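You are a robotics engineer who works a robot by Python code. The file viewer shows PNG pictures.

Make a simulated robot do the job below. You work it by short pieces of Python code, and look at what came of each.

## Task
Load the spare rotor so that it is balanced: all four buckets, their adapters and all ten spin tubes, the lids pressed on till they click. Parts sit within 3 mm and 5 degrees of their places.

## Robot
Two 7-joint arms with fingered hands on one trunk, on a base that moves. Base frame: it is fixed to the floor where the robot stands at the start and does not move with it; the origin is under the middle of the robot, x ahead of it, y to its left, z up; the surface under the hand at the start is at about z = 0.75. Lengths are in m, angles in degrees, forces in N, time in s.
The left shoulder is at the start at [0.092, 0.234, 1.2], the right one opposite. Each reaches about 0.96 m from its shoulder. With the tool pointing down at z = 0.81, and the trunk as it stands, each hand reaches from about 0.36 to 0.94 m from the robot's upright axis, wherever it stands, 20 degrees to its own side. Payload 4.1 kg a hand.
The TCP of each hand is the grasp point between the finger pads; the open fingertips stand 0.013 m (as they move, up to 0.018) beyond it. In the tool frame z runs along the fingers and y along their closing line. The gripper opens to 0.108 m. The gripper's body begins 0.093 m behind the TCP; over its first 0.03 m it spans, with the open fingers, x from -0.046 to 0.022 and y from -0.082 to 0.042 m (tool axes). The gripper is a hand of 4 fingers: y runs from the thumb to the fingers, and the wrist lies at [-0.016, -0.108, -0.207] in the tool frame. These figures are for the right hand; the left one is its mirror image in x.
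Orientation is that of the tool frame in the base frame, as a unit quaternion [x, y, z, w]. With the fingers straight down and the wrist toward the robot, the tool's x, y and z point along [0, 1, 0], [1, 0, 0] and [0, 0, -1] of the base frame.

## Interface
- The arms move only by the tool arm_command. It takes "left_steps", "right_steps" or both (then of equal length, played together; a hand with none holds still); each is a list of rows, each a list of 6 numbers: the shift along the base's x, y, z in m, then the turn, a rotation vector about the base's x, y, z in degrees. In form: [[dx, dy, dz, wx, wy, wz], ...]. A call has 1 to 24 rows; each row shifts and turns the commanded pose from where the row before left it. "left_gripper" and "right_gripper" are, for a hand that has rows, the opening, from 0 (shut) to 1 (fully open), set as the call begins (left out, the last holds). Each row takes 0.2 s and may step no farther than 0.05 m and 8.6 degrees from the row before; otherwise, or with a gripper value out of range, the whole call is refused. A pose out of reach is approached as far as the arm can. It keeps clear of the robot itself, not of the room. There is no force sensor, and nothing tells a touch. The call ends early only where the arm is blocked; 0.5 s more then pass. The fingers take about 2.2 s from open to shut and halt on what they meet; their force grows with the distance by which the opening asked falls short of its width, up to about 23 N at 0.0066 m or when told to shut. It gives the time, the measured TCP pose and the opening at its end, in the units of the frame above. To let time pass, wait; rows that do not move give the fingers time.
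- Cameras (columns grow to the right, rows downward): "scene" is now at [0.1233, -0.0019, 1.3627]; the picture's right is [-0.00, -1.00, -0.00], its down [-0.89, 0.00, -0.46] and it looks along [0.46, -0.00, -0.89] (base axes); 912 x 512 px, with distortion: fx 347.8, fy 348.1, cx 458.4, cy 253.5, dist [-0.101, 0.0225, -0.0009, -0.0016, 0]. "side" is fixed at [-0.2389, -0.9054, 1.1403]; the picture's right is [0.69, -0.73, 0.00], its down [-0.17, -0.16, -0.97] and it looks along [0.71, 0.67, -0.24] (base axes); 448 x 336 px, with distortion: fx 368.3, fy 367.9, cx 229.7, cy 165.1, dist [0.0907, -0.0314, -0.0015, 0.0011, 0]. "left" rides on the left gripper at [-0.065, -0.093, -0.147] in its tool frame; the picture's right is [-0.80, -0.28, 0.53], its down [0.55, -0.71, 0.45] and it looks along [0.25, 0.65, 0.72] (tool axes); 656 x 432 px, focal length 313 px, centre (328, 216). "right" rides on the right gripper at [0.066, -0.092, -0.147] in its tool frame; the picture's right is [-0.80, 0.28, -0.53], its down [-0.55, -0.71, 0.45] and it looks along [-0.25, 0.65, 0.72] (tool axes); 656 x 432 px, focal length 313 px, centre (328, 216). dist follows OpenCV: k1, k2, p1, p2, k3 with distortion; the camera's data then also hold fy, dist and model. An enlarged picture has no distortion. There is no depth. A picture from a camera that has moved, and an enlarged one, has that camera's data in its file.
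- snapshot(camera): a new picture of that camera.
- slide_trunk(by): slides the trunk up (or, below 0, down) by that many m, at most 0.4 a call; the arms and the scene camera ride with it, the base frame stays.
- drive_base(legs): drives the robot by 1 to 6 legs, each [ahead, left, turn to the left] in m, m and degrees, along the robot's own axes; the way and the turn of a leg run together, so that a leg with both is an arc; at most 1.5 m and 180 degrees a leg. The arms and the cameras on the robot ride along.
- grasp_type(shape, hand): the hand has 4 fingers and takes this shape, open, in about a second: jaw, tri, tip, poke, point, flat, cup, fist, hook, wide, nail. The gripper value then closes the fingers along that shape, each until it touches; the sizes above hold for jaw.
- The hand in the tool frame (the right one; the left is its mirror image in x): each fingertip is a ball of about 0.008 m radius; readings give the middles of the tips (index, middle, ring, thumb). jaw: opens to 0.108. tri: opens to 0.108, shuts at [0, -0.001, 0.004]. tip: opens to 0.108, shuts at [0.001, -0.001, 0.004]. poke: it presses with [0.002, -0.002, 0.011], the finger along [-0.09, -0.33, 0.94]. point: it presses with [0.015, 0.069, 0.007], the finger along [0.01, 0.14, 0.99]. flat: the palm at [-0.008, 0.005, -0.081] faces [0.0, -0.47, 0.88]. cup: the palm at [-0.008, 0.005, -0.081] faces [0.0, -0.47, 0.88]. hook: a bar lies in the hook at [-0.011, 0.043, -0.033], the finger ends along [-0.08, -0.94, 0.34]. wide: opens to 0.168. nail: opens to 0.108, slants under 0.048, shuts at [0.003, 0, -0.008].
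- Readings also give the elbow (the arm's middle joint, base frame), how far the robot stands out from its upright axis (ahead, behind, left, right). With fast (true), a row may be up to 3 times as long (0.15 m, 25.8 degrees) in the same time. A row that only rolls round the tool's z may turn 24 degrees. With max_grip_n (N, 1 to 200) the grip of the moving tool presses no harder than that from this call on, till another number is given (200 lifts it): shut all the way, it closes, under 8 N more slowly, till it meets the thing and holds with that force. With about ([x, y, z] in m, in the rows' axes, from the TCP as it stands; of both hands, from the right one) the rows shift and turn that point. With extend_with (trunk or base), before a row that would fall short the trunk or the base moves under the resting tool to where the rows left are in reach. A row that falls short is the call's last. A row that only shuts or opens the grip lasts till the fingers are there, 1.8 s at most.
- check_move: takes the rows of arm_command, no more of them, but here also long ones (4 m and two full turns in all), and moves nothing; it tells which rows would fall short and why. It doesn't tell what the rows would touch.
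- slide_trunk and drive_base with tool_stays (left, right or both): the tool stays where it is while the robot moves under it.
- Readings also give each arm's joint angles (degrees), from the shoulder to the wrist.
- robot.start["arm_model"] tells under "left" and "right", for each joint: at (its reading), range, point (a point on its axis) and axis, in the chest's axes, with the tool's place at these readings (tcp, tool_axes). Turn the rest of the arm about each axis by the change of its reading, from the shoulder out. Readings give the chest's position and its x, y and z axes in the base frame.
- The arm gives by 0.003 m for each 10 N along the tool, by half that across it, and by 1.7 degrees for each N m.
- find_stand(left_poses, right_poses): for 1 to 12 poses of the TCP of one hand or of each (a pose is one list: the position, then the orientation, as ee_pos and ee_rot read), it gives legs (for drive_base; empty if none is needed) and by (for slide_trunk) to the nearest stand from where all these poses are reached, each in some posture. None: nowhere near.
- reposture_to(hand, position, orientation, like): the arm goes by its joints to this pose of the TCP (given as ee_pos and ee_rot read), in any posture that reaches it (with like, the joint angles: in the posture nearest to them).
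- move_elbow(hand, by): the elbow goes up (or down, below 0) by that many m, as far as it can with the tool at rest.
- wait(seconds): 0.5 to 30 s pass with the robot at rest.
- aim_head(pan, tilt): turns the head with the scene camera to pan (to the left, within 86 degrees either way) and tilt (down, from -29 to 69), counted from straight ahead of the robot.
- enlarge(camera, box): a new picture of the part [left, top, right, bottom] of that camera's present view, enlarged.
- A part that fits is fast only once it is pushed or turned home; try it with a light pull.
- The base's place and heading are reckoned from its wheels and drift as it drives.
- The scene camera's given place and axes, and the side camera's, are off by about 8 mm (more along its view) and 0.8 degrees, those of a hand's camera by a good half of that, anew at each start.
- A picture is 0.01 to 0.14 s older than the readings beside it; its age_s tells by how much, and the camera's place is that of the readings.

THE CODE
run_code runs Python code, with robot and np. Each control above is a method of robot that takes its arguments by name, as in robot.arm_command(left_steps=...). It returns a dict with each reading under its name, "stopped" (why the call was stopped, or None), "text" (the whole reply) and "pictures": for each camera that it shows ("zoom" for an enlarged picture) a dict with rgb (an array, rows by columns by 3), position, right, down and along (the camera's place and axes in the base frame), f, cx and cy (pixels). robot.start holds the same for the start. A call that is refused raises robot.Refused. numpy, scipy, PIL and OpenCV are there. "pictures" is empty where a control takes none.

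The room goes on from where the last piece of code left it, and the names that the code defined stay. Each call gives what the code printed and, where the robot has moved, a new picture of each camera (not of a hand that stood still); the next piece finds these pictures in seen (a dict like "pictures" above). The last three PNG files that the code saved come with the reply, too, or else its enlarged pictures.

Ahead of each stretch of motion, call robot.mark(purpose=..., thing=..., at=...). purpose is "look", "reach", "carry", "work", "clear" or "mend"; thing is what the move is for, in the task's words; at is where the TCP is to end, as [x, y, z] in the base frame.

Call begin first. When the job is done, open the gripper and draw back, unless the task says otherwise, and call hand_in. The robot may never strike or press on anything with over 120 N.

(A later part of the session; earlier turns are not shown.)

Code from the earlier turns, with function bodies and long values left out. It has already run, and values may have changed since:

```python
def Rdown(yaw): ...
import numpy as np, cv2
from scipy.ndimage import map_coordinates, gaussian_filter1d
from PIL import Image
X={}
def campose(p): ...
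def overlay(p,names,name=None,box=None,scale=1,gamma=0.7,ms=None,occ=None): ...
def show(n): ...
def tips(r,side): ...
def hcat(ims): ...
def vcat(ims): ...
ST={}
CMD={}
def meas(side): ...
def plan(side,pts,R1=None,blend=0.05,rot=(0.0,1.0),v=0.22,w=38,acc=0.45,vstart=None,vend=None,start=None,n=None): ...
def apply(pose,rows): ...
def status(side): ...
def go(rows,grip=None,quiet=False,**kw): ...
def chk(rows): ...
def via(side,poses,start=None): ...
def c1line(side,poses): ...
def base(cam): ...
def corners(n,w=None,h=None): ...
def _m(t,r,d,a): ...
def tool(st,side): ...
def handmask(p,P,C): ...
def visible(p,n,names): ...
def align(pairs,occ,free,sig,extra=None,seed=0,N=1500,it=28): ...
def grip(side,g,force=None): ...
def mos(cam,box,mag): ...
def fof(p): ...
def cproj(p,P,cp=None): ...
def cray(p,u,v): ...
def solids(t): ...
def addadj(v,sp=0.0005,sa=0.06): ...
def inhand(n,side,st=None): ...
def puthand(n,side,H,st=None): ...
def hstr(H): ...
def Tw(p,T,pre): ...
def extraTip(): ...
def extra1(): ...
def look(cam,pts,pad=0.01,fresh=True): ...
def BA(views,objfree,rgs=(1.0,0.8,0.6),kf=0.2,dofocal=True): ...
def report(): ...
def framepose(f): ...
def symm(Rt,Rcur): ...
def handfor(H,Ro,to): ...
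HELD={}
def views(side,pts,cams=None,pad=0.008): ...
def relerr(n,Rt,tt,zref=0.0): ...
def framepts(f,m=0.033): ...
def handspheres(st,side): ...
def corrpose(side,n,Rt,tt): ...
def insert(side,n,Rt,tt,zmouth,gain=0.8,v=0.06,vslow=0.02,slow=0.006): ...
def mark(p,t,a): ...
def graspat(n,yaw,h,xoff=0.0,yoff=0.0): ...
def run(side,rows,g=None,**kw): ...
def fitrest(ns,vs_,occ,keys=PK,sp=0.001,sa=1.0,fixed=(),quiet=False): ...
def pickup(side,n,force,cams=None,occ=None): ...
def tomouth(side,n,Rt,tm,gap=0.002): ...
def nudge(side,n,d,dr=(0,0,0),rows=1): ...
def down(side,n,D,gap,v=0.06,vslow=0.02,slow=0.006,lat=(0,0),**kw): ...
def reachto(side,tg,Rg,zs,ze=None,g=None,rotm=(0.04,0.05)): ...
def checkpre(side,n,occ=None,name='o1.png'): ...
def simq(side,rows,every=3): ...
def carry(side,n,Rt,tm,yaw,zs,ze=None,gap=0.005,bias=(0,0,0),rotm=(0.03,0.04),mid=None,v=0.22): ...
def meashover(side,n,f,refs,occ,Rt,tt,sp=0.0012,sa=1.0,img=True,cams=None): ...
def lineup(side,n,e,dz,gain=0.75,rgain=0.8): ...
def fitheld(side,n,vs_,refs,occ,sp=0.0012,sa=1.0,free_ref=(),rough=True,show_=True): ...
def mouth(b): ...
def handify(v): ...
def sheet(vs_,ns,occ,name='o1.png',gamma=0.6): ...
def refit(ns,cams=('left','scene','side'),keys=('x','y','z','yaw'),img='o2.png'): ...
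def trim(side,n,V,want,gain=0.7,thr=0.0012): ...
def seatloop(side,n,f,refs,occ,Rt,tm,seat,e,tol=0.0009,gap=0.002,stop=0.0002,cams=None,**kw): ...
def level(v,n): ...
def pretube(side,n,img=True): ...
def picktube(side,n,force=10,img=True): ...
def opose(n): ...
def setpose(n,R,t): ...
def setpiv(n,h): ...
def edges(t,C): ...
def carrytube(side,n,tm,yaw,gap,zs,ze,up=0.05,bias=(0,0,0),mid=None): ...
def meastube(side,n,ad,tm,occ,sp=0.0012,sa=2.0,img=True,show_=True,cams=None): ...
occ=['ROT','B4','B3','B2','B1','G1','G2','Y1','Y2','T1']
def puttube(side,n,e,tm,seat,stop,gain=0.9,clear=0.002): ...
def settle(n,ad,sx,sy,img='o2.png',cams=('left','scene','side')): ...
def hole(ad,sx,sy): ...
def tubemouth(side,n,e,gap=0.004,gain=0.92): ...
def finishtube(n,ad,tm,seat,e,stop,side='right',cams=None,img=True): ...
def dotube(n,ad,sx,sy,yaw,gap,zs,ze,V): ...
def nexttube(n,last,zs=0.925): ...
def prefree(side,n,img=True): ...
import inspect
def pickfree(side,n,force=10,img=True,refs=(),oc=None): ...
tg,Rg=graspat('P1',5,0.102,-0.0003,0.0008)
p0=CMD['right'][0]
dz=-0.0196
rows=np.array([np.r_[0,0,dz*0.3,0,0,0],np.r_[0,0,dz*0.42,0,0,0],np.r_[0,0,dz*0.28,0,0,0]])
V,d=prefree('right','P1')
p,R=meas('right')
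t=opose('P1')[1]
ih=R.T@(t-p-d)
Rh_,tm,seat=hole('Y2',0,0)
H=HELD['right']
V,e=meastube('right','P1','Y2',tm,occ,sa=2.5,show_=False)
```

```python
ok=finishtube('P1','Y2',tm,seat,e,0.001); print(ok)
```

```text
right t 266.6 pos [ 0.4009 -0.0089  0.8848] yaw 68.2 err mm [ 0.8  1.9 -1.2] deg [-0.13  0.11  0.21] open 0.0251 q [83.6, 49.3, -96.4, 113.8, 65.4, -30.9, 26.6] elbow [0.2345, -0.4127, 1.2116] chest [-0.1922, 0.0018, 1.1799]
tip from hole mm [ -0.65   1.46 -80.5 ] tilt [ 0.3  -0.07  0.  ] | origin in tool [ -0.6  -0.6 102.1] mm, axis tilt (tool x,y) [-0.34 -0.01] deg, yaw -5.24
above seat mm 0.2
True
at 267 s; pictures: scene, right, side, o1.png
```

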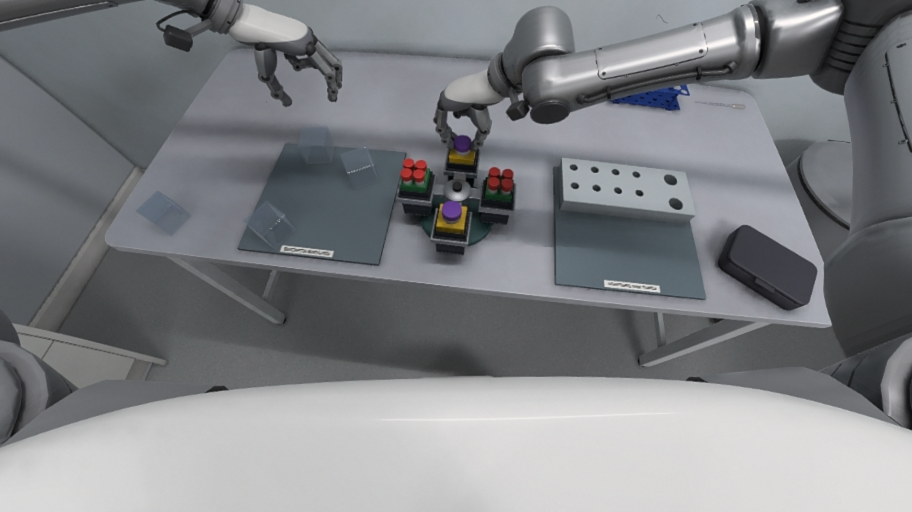

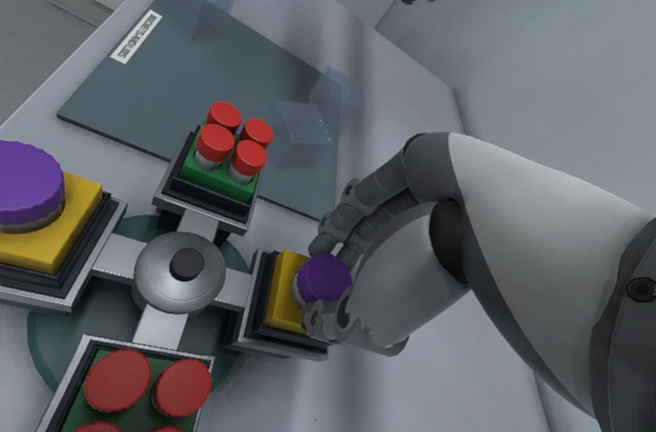

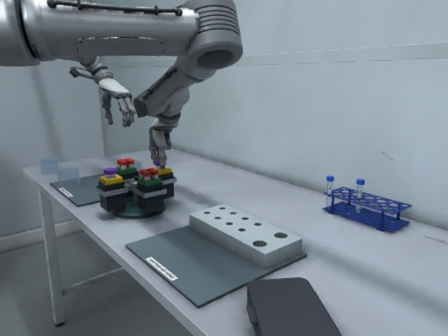

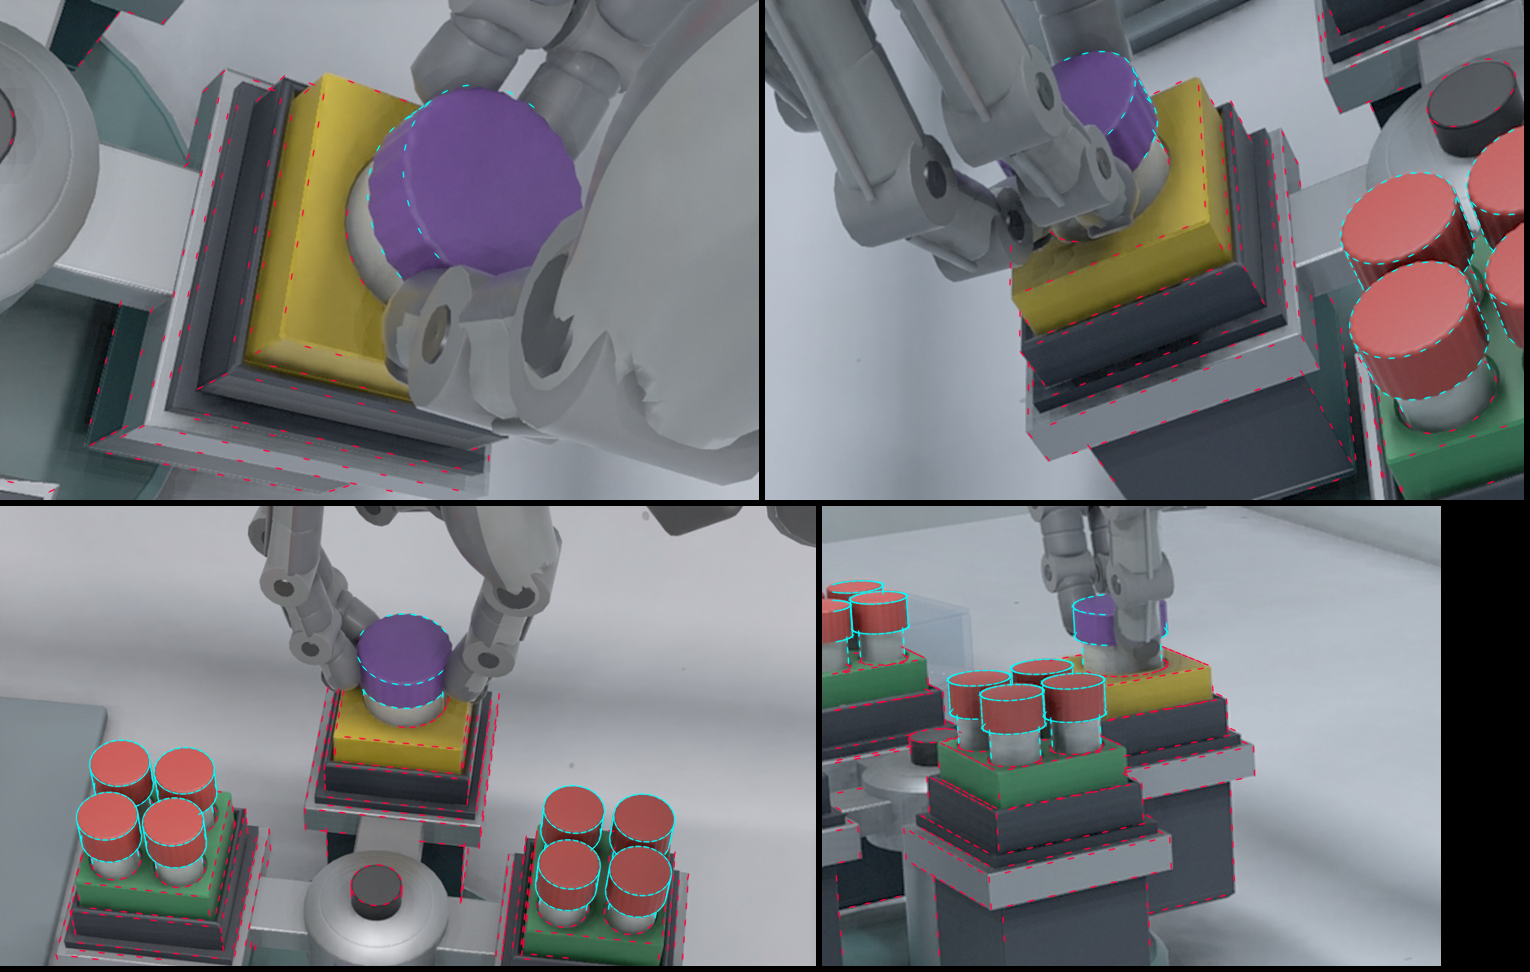

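```python
p0=CMD['right'][0]; park=np.array([0.425,-0.255,0.945])
rows=plan('right',[[p0[0],p0[1],0.95],park],Rdown(78),blend=[(0.035,0.07)],rot=('m',0.04,0.01),vstart=(0.1,0.01))
print(chk({'right':rows}).split('\n')[0])
mark('clear','purple spin tube in the far yellow adapter',park)
grip('right',0.056/0.108)
run('right',rows)
settle('P1','Y2',0,0,cams=('left','right','scene','side'))
```

```text
every row is in reach
t 268.2 open 0.0553 [[0.0099, 0.0357, 0.0046], [-0.009, 0.0343, 0.0038], [-0.0269, -0.0087, -0.0609], [-0.0042, -0.0353, 0.0026]] [ 0.4004 -0.0091  0.8845]
right t 271.0 pos [ 0.425  -0.2561  0.943 ] yaw 77.8 err mm [ 0.  -1.1 -2. ] deg [ 0.01  0.11 -0.17] open 0.0556 q [80.9, 74.1, -84.9, 104.4, 122.2, -46.5, -44.5] elbow [0.1322, -0.5295, 1.2563] chest [-0.1921, -0.0004, 1.1808]
settled:  {'P1': [0.4, 0.6, 0.2]} Y2 x=0.4023 y=-0.0110 z=0.7787 rx=0.00 ry=0.00 yaw=-7.97
at 271 s; pictures: scene, right, side
```

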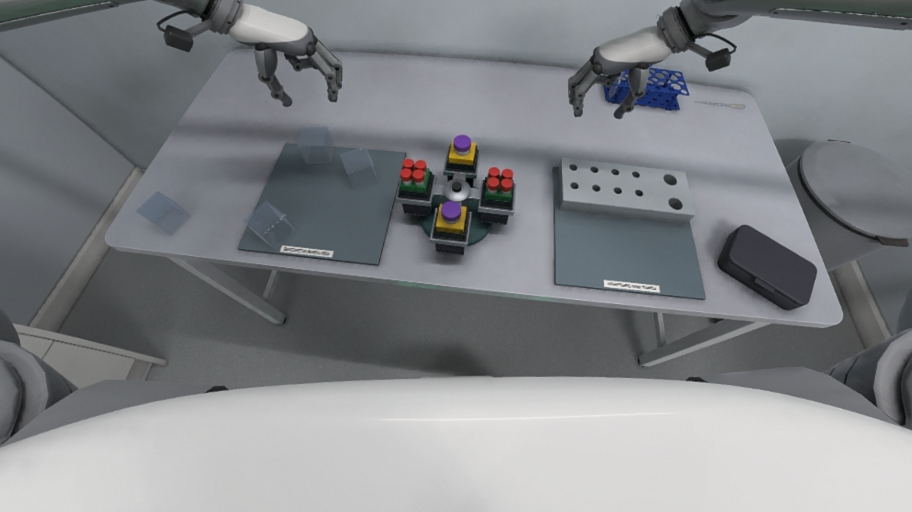

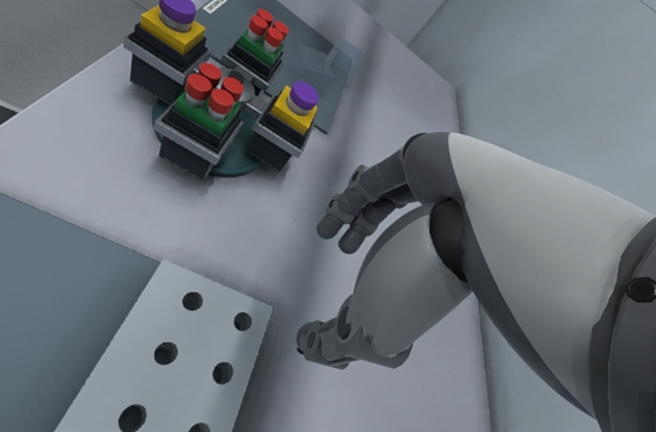

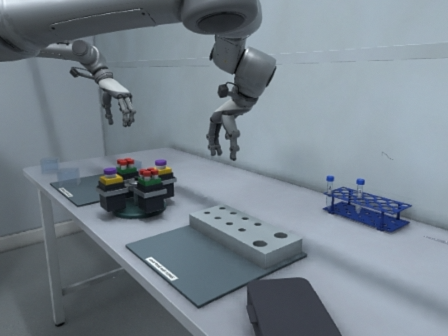

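```python
W1=[look(c,corners('L1'),0.008) for c in ('left','scene','right')]
def enh(im,lo=2,hi=98):
    a=im.astype(float); l,h=np.percentile(a,lo),np.percentile(a,hi); return np.clip((a-l)/(h-l)*255,0,255).astype(np.uint8)
import cv2
def rs(im,h): return cv2.resize(im,(int(im.shape[1]*h/im.shape[0]),h),interpolation=cv2.INTER_CUBIC)
Image.fromarray(vcat([hcat([rs(enh(w['rgb']),560) for w in W1[:2]]),hcat([overlay(w,['L1'],scale=560/w['rgb'].shape[0]) for w in W1[:2]])])).save('o1.png')
print(CMD['left'][0],ST['left_opening'])
for n in ('L1','L2','L3','L4','B1','B2','B3','B4','ROT'): print(show(n))
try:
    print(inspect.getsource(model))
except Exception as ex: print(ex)
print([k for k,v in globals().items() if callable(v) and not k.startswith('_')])
```

```text
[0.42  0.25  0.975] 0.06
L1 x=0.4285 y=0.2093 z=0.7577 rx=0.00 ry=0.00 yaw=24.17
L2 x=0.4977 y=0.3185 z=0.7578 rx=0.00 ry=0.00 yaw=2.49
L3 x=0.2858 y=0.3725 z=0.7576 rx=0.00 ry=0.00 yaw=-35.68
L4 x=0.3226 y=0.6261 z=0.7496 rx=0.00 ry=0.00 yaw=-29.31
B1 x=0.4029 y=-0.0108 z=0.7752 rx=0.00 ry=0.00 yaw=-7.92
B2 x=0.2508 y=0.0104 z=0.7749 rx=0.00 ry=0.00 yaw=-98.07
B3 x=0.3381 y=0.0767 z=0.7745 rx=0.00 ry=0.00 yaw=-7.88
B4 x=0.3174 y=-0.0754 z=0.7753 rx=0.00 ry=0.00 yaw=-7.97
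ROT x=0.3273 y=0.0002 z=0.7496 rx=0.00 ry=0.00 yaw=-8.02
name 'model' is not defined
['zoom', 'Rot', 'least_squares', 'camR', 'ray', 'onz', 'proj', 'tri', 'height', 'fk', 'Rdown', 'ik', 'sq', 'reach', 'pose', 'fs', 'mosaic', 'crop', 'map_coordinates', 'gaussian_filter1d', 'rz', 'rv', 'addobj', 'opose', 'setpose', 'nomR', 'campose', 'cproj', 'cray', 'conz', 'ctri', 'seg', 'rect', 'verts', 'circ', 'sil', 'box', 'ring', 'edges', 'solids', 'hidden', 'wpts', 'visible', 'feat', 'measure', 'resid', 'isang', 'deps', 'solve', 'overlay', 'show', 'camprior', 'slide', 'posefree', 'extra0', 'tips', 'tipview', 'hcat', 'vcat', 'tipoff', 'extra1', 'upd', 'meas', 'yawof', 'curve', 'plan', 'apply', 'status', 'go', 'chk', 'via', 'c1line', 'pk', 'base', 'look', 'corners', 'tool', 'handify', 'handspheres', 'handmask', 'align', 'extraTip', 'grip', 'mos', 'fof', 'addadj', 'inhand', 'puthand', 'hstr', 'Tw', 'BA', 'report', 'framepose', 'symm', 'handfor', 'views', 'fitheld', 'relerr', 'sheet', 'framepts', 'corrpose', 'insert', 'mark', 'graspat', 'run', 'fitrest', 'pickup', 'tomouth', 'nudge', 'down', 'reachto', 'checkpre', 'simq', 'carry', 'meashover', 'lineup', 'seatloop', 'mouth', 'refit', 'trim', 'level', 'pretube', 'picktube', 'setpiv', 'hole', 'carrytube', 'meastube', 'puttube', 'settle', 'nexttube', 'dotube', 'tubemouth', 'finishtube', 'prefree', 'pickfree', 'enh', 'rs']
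at 271 s; pictures: o1.png
```

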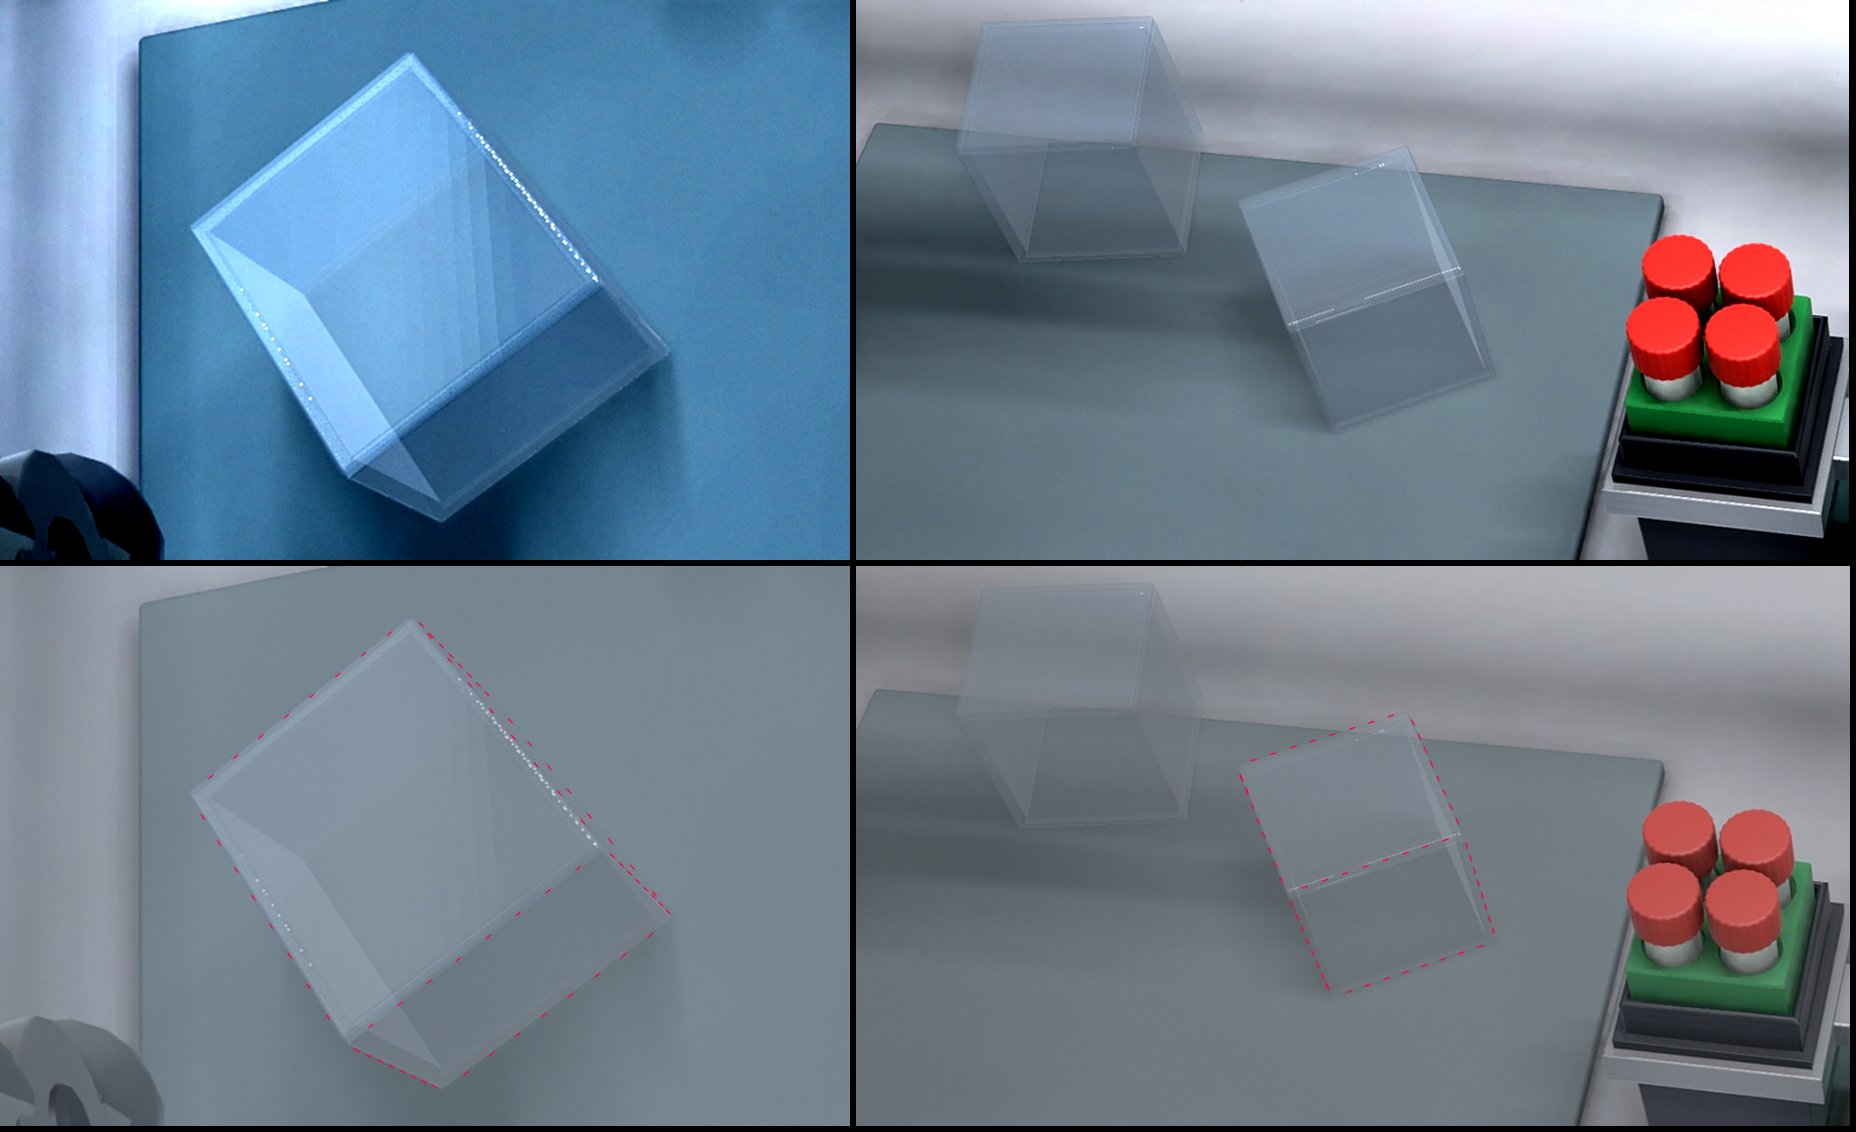

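```python
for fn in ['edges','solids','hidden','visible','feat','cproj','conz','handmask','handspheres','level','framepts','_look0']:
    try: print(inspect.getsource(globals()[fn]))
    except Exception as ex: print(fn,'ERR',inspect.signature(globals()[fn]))
print([ (type(s), s) for s in solids('L1')][:3] if True else '')
E=edges('L1'); print(type(E), len(E)); print(E[0] if not isinstance(E,np.ndarray) else E[:3])
```

```text
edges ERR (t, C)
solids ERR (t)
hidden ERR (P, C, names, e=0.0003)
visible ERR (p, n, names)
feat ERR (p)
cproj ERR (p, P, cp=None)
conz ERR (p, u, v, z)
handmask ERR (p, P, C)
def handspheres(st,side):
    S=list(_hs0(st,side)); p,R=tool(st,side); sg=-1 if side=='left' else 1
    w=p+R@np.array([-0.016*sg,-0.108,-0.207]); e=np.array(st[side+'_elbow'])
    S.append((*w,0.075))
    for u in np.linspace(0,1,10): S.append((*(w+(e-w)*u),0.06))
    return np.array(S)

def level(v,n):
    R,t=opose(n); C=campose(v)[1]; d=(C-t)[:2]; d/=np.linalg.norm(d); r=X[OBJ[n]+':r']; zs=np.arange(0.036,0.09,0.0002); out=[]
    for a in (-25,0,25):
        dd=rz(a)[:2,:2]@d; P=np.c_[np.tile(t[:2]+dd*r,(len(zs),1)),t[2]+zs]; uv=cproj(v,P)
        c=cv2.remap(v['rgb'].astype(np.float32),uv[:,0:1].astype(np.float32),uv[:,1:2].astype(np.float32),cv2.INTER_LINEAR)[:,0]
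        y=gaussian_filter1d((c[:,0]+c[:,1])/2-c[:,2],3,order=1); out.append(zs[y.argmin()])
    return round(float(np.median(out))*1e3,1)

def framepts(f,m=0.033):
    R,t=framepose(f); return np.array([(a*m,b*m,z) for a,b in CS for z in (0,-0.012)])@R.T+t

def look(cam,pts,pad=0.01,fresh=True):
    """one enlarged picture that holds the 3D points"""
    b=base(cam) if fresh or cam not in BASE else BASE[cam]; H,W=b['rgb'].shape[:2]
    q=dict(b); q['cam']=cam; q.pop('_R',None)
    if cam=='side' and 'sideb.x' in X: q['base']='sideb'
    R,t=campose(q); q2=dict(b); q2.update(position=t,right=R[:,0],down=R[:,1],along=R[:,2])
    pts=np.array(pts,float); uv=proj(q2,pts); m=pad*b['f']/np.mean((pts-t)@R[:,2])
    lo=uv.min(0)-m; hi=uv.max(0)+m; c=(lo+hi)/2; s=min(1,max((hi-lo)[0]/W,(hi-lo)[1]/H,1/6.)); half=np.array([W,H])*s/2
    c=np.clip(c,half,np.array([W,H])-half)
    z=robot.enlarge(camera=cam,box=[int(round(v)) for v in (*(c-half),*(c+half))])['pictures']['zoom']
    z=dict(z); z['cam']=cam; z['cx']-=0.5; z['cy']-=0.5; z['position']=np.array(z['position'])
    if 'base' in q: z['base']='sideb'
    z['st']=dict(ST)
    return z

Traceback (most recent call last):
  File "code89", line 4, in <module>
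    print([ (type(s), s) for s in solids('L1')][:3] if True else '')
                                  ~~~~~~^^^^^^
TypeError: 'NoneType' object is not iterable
at 271 s; pictures: none, as the robot has not moved
```

```python
print(solids('lid')); print(solids('bucket'))
E=edges('lid',np.array([0.2,0.1,0.3])); print(type(E),len(E), [getattr(e,'shape',e) for e in E][:6])
v=W1[0]
print(visible(v,'L1',['L1'])[0].shape)
# profile across the lid's walls in the left camera
def prof(v,n,P0,P1,dirv,rng=np.arange(-0.005,0.003,0.00005),N=40):
    R,t=opose(n); out=[]
    base_=np.linspace(P0,P1,N)
    g=v['rgb'].astype(np.float32).mean(2)
    for s in rng:
        uv=cproj(v,(base_+np.array(dirv)*s)@R.T+t)
        out.append(map_coordinates(g,[uv[:,1],uv[:,0]],order=1).mean())
    return rng*1e3,np.array(out)
w=X['lid:w']/2; h=X['lid:h']
R,t=opose('L1'); C=R.T@(campose(v)[1]-t); print('camera in lid frame',C)
from PIL import ImageDraw
img=Image.new('RGB',(1600,900),'white'); dr=ImageDraw.Draw(img)
k=0
for name,(P0,P1,dv) in {'top+x':((w,-.02,h),(w,.02,h),(1,0,0)),'top-x':((-w,-.02,h),(-w,.02,h),(-1,0,0)),'top+y':((-.02,w,h),(.02,w,h),(0,1,0)),'top-y':((-.02,-w,h),(.02,-w,h),(0,-1,0)),
   'bot+x':((w,-.02,0),(w,.02,0),(1,0,0)),'bot-x':((-w,-.02,0),(-w,.02,0),(-1,0,0)),'bot+y':((-.02,w,0),(.02,w,0),(0,1,0)),'bot-y':((-.02,-w,0),(.02,-w,0),(0,-1,0))}.items():
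    s,y=prof(v,'L1',P0,P1,dv); ox,oy=(k%4)*400,(k//4)*450; k+=1
    yy=(y-y.min())/(np.ptp(y)+1e-9)
    for mm in range(-5,4): dr.line([(ox+20+(mm+5)*45,oy+30),(ox+20+(mm+5)*45,oy+420)],fill=(200,200,200) if mm else (255,0,0)); dr.text((ox+20+(mm+5)*45,oy+425),str(mm),fill='black')
    dr.line([(ox+20+(a+5)*45,oy+420-b*390) for a,b in zip(s,yy)],fill='blue',width=2); dr.text((ox+20,oy+10),'%s range %.1f'%(name,np.ptp(y)),fill='black')
img.save('o1.png')
vs=look('scene',corners('ROT'),0.0); im=Image.fromarray(rs(vs['rgb'],900)); sc=900/vs['rgb'].shape[0]; dr=ImageDraw.Draw(im)
t=opose('ROT')[1]
for r,col in ((0.08,'red'),(0.085,'yellow'),(0.09,'cyan')):
    a=np.linspace(0,2*np.pi,120); uv=cproj(vs,np.c_[t[0]+r*np.cos(a),t[1]+r*np.sin(a),np.full(120,0.7496)])*sc
    for u in uv: dr.ellipse([u[0]-1,u[1]-1,u[0]+1,u[1]+1],fill=col)
im.save('o2.png')
```

```text
[('b', array([-0.0297, -0.0297,  0.    ]), array([0.0297, 0.0297, 0.0544]))]
[('b', array([ 0.0236, -0.0264,  0.    ]), array([0.0264, 0.0264, 0.0752])), ('b', array([-0.0264, -0.0264,  0.    ]), array([-0.0236,  0.0264,  0.0752])), ('b', array([-0.0264,  0.0236,  0.    ]), array([0.0264, 0.0264, 0.0752])), ('b', array([-0.0264, -0.0264,  0.    ]), array([ 0.0264, -0.0236,  0.0752])), ('b', array([ 0.0254, -0.0264,  0.    ]), array([0.0264, 0.0264, 0.0759])), ('b', array([-0.0264, -0.0264,  0.    ]), array([-0.0254,  0.0264,  0.0759])), ('b', array([-0.0264,  0.0254,  0.    ]), array([0.0264, 0.0264, 0.0759])), ('b', array([-0.0264, -0.0264,  0.    ]), array([ 0.0264, -0.0254,  0.0759])), ('b', array([-0.0264, -0.0264,  0.    ]), array([0.0264, 0.0264, 0.003 ])), ('b', array([ 0.0254, -0.0298,  0.0581]), array([0.0298, 0.0298, 0.0626])), ('b', array([-0.0298, -0.0298,  0.0581]), array([-0.0254,  0.0298,  0.0626])), ('b',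 array([-0.0298,  0.0254,  0.0581]), array([0.0298, 0.0298, 0.0626])), ('b', array([-0.0298, -0.0298,  0.0581]), array([ 0.0298, -0.0254,  0.0626]))]
<class 'list'> 12 [(array([[ 0.0237,  0.0297,  0.0544],
       [ 0.017 ,  0.0297,  0.0544],
       [ 0.0102,  0.0297,  0.0544],
       [ 0.0034,  0.0297,  0.0544],
       [-0.0034,  0.0297,  0.0544],
       [-0.0102,  0.0297,  0.0544],
       [-0.017 ,  0.0297,  0.0544],
       [-0.0237,  0.0297,  0.0544]]), array([[-1.,  0.,  0.],
       [-1.,  0.,  0.],
       [-1.,  0.,  0.],
       [-1.,  0.,  0.],
       [-1.,  0.,  0.],
       [-1.,  0.,  0.],
       [-1.,  0.,  0.],
       [-1.,  0.,  0.]])), (array([[-0.0297,  0.0237,  0.0544],
       [-0.0297,  0.017 ,  0.0544],
       [-0.0297,  0.0102,  0.0544],
       [-0.0297,  0.0034,  0.0544],
       [-0.0297, -0.0034,  0.0544],
       [-0.0297, -0.0102,  0.0544],
       [-0.0297, -0.017 ,  0.0544],
       [-0.0297, -0.0237,  0.0544]]), array([[ 0., -1.,  0.],
       [ 0., -1.,  0.],
       [ 0., -1.,  0.],
       [ 0., -1.,  0.],
       [ 0., -1.,  0.],
       [ 0., -1.,  0.],
       [ 0., -1.,  0.],
       [ 0., -1.,  0.]])), (array([[-0.0237, -0.0297,  0.0544],
       [-0.017 , -0.0297,  0.0544],
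       [-0.0102, -0.0297,  0.0544],
       [-0.0034, -0.0297,  0.0544],
       [ 0.0034, -0.0297,  0.0544],
       [ 0.0102, -0.0297,  0.0544],
       [ 0.017 , -0.0297,  0.0544],
       [ 0.0237, -0.0297,  0.0544]]), array([[1., 0., 0.],
       [1., 0., 0.],
       [1., 0., 0.],
       [1., 0., 0.],
       [1., 0., 0.],
       [1., 0., 0.],
       [1., 0., 0.],
       [1., 0., 0.]])), (array([[ 0.0297, -0.0237,  0.0544],
       [ 0.0297, -0.017 ,  0.0544],
       [ 0.0297, -0.0102,  0.0544],
       [ 0.0297, -0.0034,  0.0544],
       [ 0.0297,  0.0034,  0.0544],
       [ 0.0297,  0.0102,  0.0544],
       [ 0.0297,  0.017 ,  0.0544],
       [ 0.0297,  0.0237,  0.0544]]), array([[0., 1., 0.],
       [0., 1., 0.],
       [0., 1., 0.],
       [0., 1., 0.],
       [0., 1., 0.],
       [0., 1., 0.],
       [0., 1., 0.],
       [0., 1., 0.]])), (array([[ 0.0237,  0.0297,  0.    ],
       [ 0.017 ,  0.0297,  0.    ],
       [ 0.0102,  0.0297,  0.    ],
       [ 0.0034,  0.0297,  0.    ],
       [-0.0034,  0.0297,  0.    ],
       [-0.0102,  0.0297,  0.    ],
       [-0.017 ,  0.0297,  0.    ],
       [-0.0237,  0.0297,  0.    ]]), array([[-1.,  0.,  0.],
       [-1.,  0.,  0.],
       [-1.,  0.,  0.],
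       [-1.,  0.,  0.],
       [-1.,  0.,  0.],
       [-1.,  0.,  0.],
       [-1.,  0.,  0.],
       [-1.,  0.,  0.]])), (array([[-0.0297,  0.0237,  0.    ],
       [-0.0297,  0.017 ,  0.    ],
       [-0.0297,  0.0102,  0.    ],
       [-0.0297,  0.0034,  0.    ],
       [-0.0297, -0.0034,  0.    ],
       [-0.0297, -0.0102,  0.    ],
       [-0.0297, -0.017 ,  0.    ],
       [-0.0297, -0.0237,  0.    ]]), array([[ 0., -1.,  0.],
       [ 0., -1.,  0.],
       [ 0., -1.,  0.],
       [ 0., -1.,  0.],
       [ 0., -1.,  0.],
       [ 0., -1.,  0.],
       [ 0., -1.,  0.],
       [ 0., -1.,  0.]]))]
(72,)
camera in lid frame [-0.0402  0.1362  0.3582]
at 271 s; pictures: o1.png, o2.png
```

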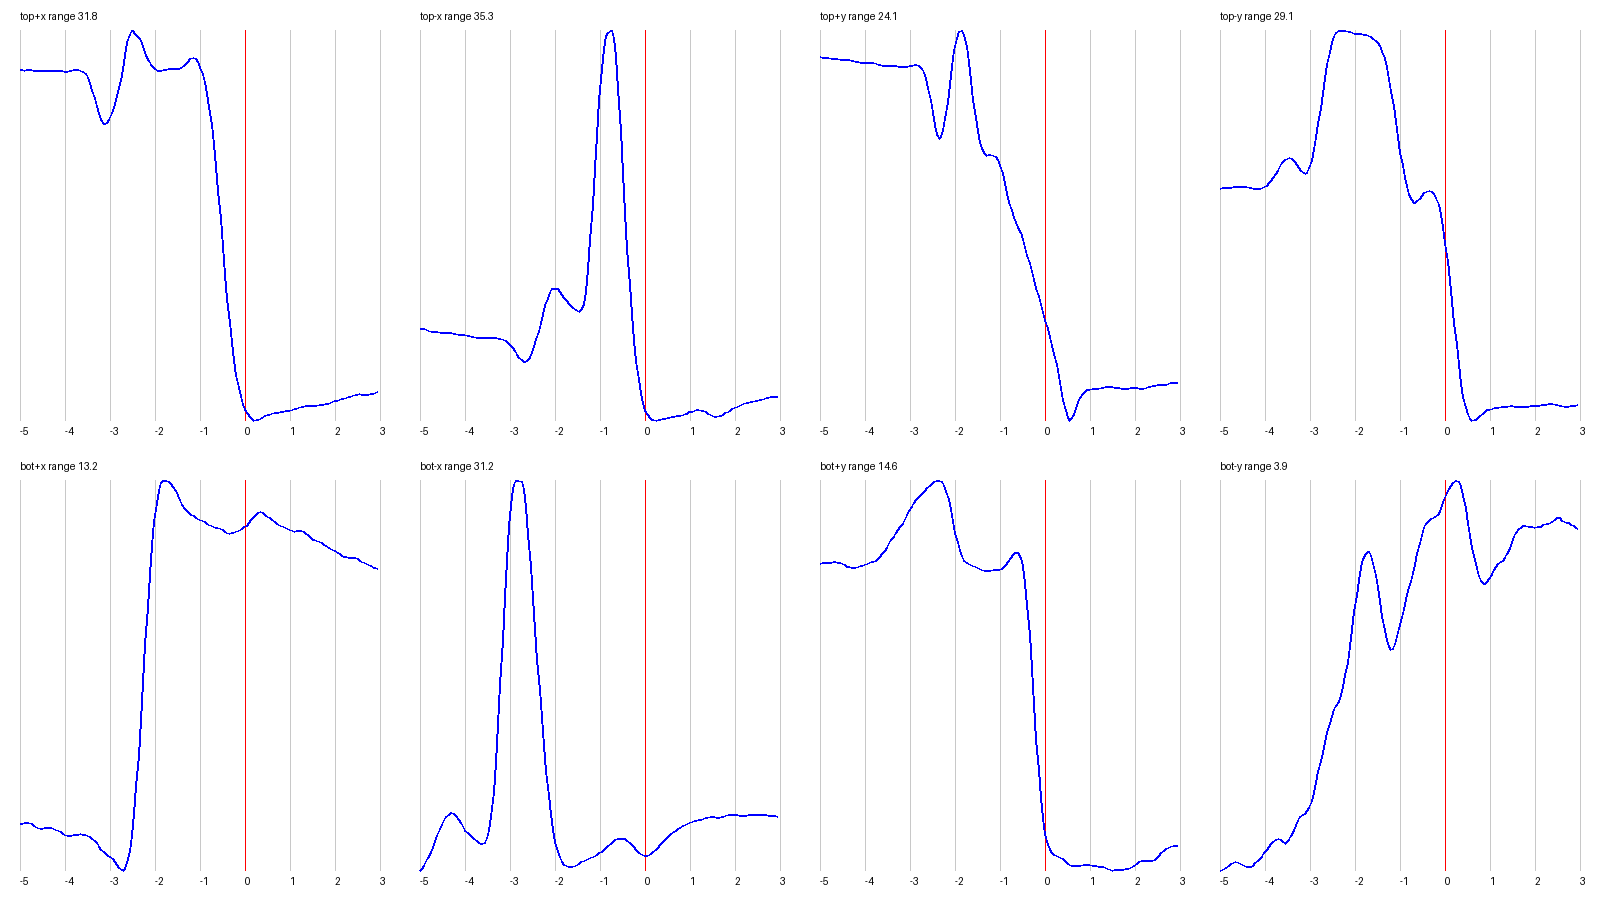

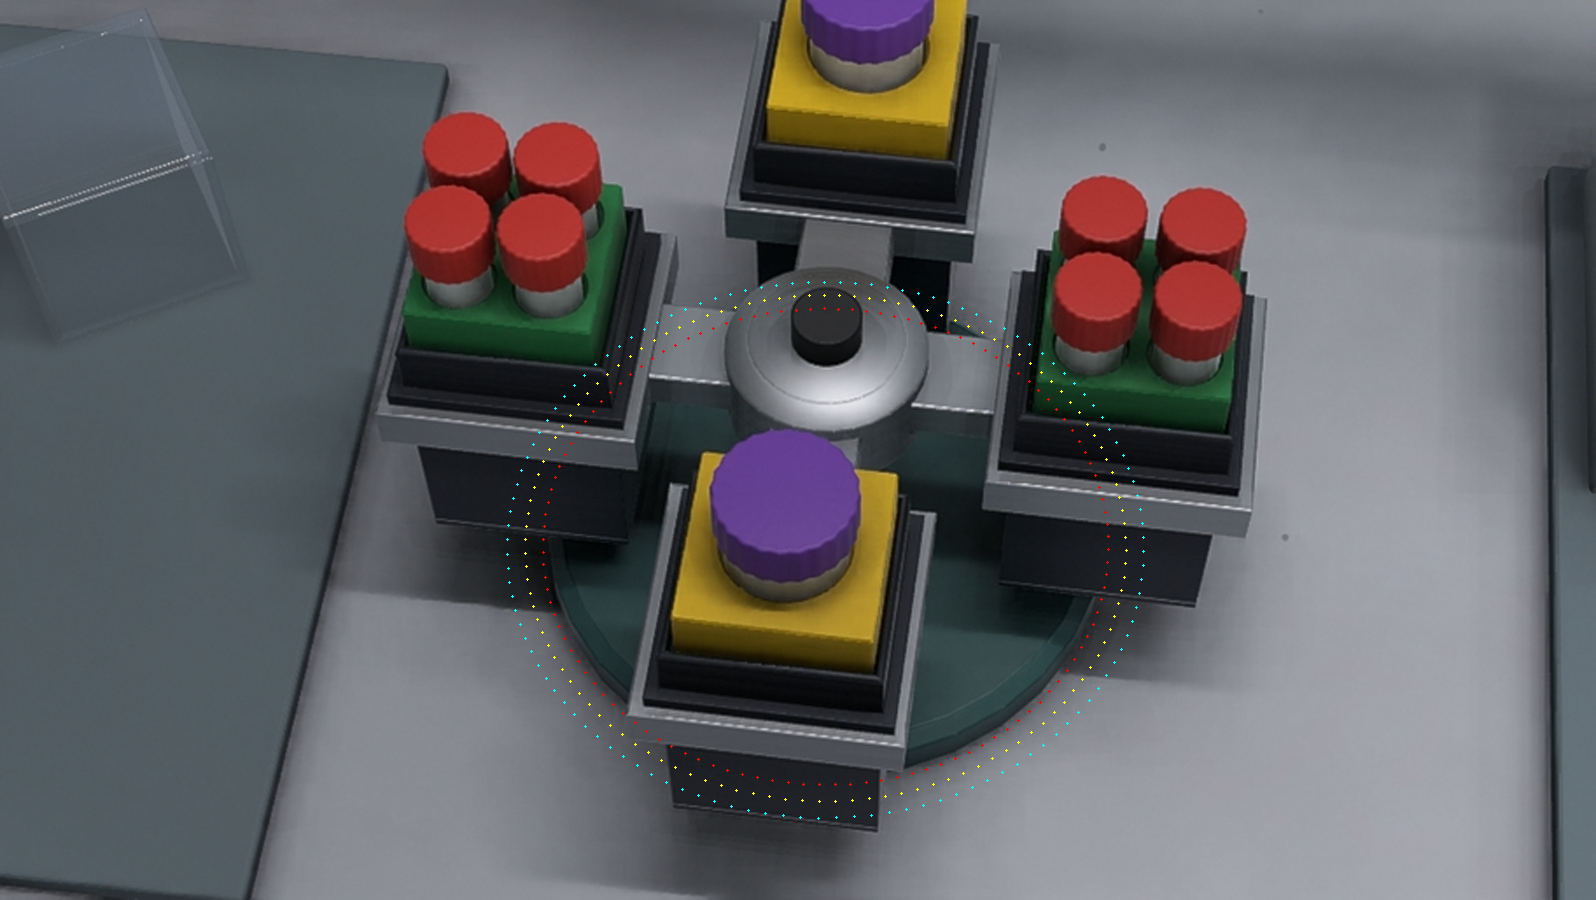

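```python
def lidyaw(n,near):
    y=X[n+'.yaw']; return y+90*round((near-y)/90)
yw=lidyaw('L1',-75); tg,Rg=graspat('L1',yw,0.041,0.001,0.0); print(yw,tg)
p0=CMD['left'][0]
rows=plan('left',[[tg[0],tg[1],0.88],tg],Rg,blend=[0.04],rot=('m',0.0,0.06),vend=(0.07,0.015),vstart=(0.1,0.01))
print(len(rows)); simq('left',rows)
mark('reach','first clear lid',tg)
run('left',rows,0.079/0.108)
V=checkpre('left','L1')
```

```text
-65.82558812275087 [0.4276 0.2089 0.7987]
7
0 [0.4207 0.246  0.9657] [ 72.  73. -70. 108. 112. -52. -32.] 0.0
3 [0.4275 0.2098 0.8586] [ 66.  66. -80. 109.  92. -37. -14.] 0.0
6 [0.4276 0.2089 0.7987] [ 62.  62. -82. 105.  88. -33. -16.] 0.0001
left t 272.9 pos [0.4266 0.208  0.7981] yaw -66.0 err mm [-1.  -0.9 -0.6] deg [-0.09 -0.14 -0.16] open 0.0798 q [61.8, 62.6, -80.6, 105.5, 86.8, -33.3, -15.2] elbow [0.1459, 0.5168, 1.1377] chest [-0.1928, -0.0004, 1.1797]
adj [-0.8   1.3  -0.46]
true in-hand origin in tool [ 2.4  1.  39.9] mm, axis tilt (tool x,y) [0.09 0.14] deg, yaw 0.16
at 273 s; pictures: scene, left, side, o1.png
```

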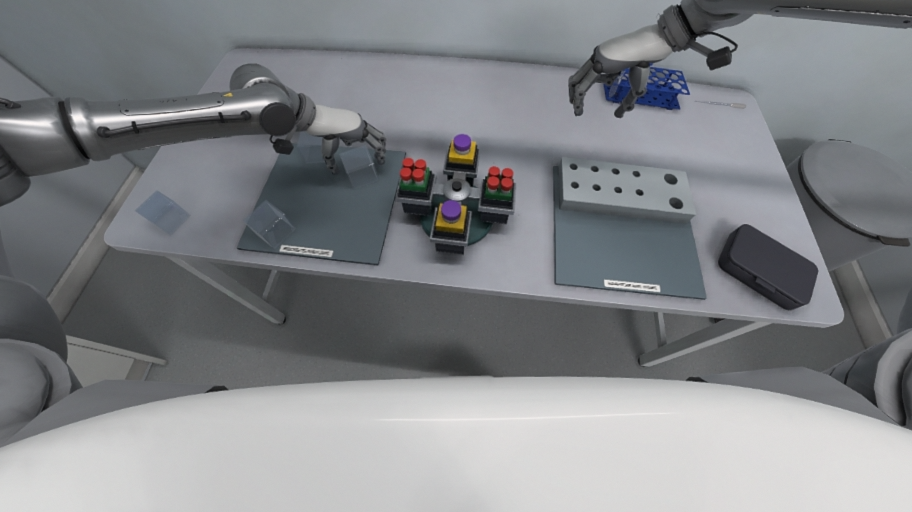

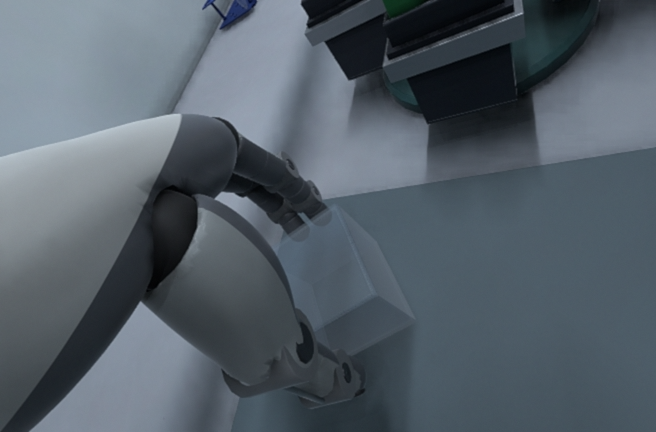

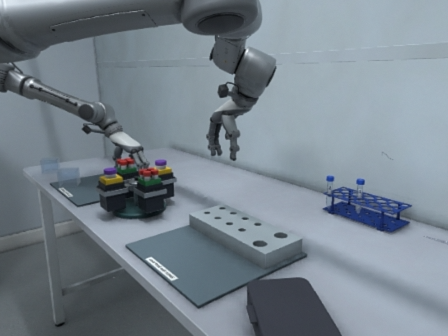

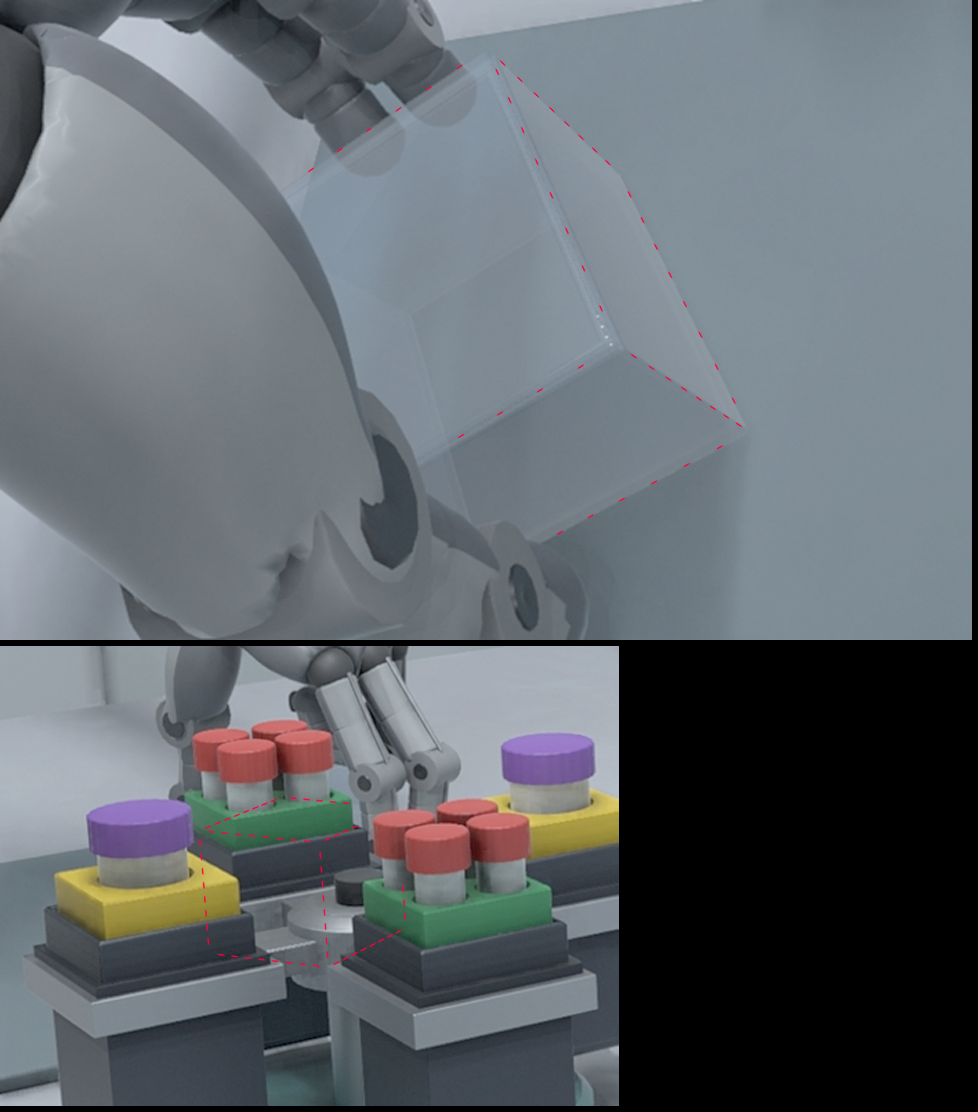

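```python
def lsheet(V,ns,oc,name='o1.png',H=560):
    ims=[]
    for v in V:
        w=dict(v); g=cv2.cvtColor(v['rgb'],cv2.COLOR_RGB2LAB); g[...,0]=cv2.createCLAHE(3.0,(4,4)).apply(g[...,0]); w['rgb']=cv2.cvtColor(g,cv2.COLOR_LAB2RGB)
        ims.append(overlay(w,ns,scale=H/v['rgb'].shape[0],gamma=0.85,occ=oc))
    Image.fromarray(vcat([hcat(ims[i:i+2]) for i in range(0,len(ims),2)])).save(name)
def picklid(n,force=23,cams=('left','scene')):
    side='left'; grip(side,0,force)
    V=views(side,np.vstack([corners(n),tips(ST,side)[[0,1,3]]]),list(cams),pad=0.008)
    fitheld(side,n,V,[],[n]+occ,sp=0.0008,sa=0.8)
    d=np.array([X[V[0]['adj']+'.'+k] for k in 'xyz']); p,R=meas(side); Ro,t=opose(n)
    HELD[side]=(R.T@Ro,R.T@(t-p-d)); print(hstr(HELD[side])); print(show(n))
    lsheet(V,[n],[n]+occ); return V
V=picklid('L1')
```

```text
t 274.4 open 0.054 [[-0.0095, 0.0338, 0.0041], [0.0098, 0.0334, 0.0039], [0.0269, -0.0081, -0.0627], [0.004, -0.0374, 0.0033]] [0.4269 0.2081 0.7983]
left: L1 n46/46 0.08  adj [ 0.06  0.1  -0.13  0.01  0.04 -0.01]
scene: L1 n51/51 0.11  adj [ 0.02 -0.44  0.03 -0.07 -0.04 -0.05]
sd {'x': 0.71, 'y': 0.71, 'z': 0.74, 'rx': 0.19, 'ry': 0.18, 'yaw': 0.15}
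origin in tool [ 2.1 -1.9 40.1] mm, axis tilt (tool x,y) [-0.35 -0.46] deg, yaw 0.72
L1 x=0.4282 y=0.2107 z=0.7581 rx=-0.48 ry=-0.67 yaw=24.96
at 274 s; pictures: scene, left, side, o1.png
```

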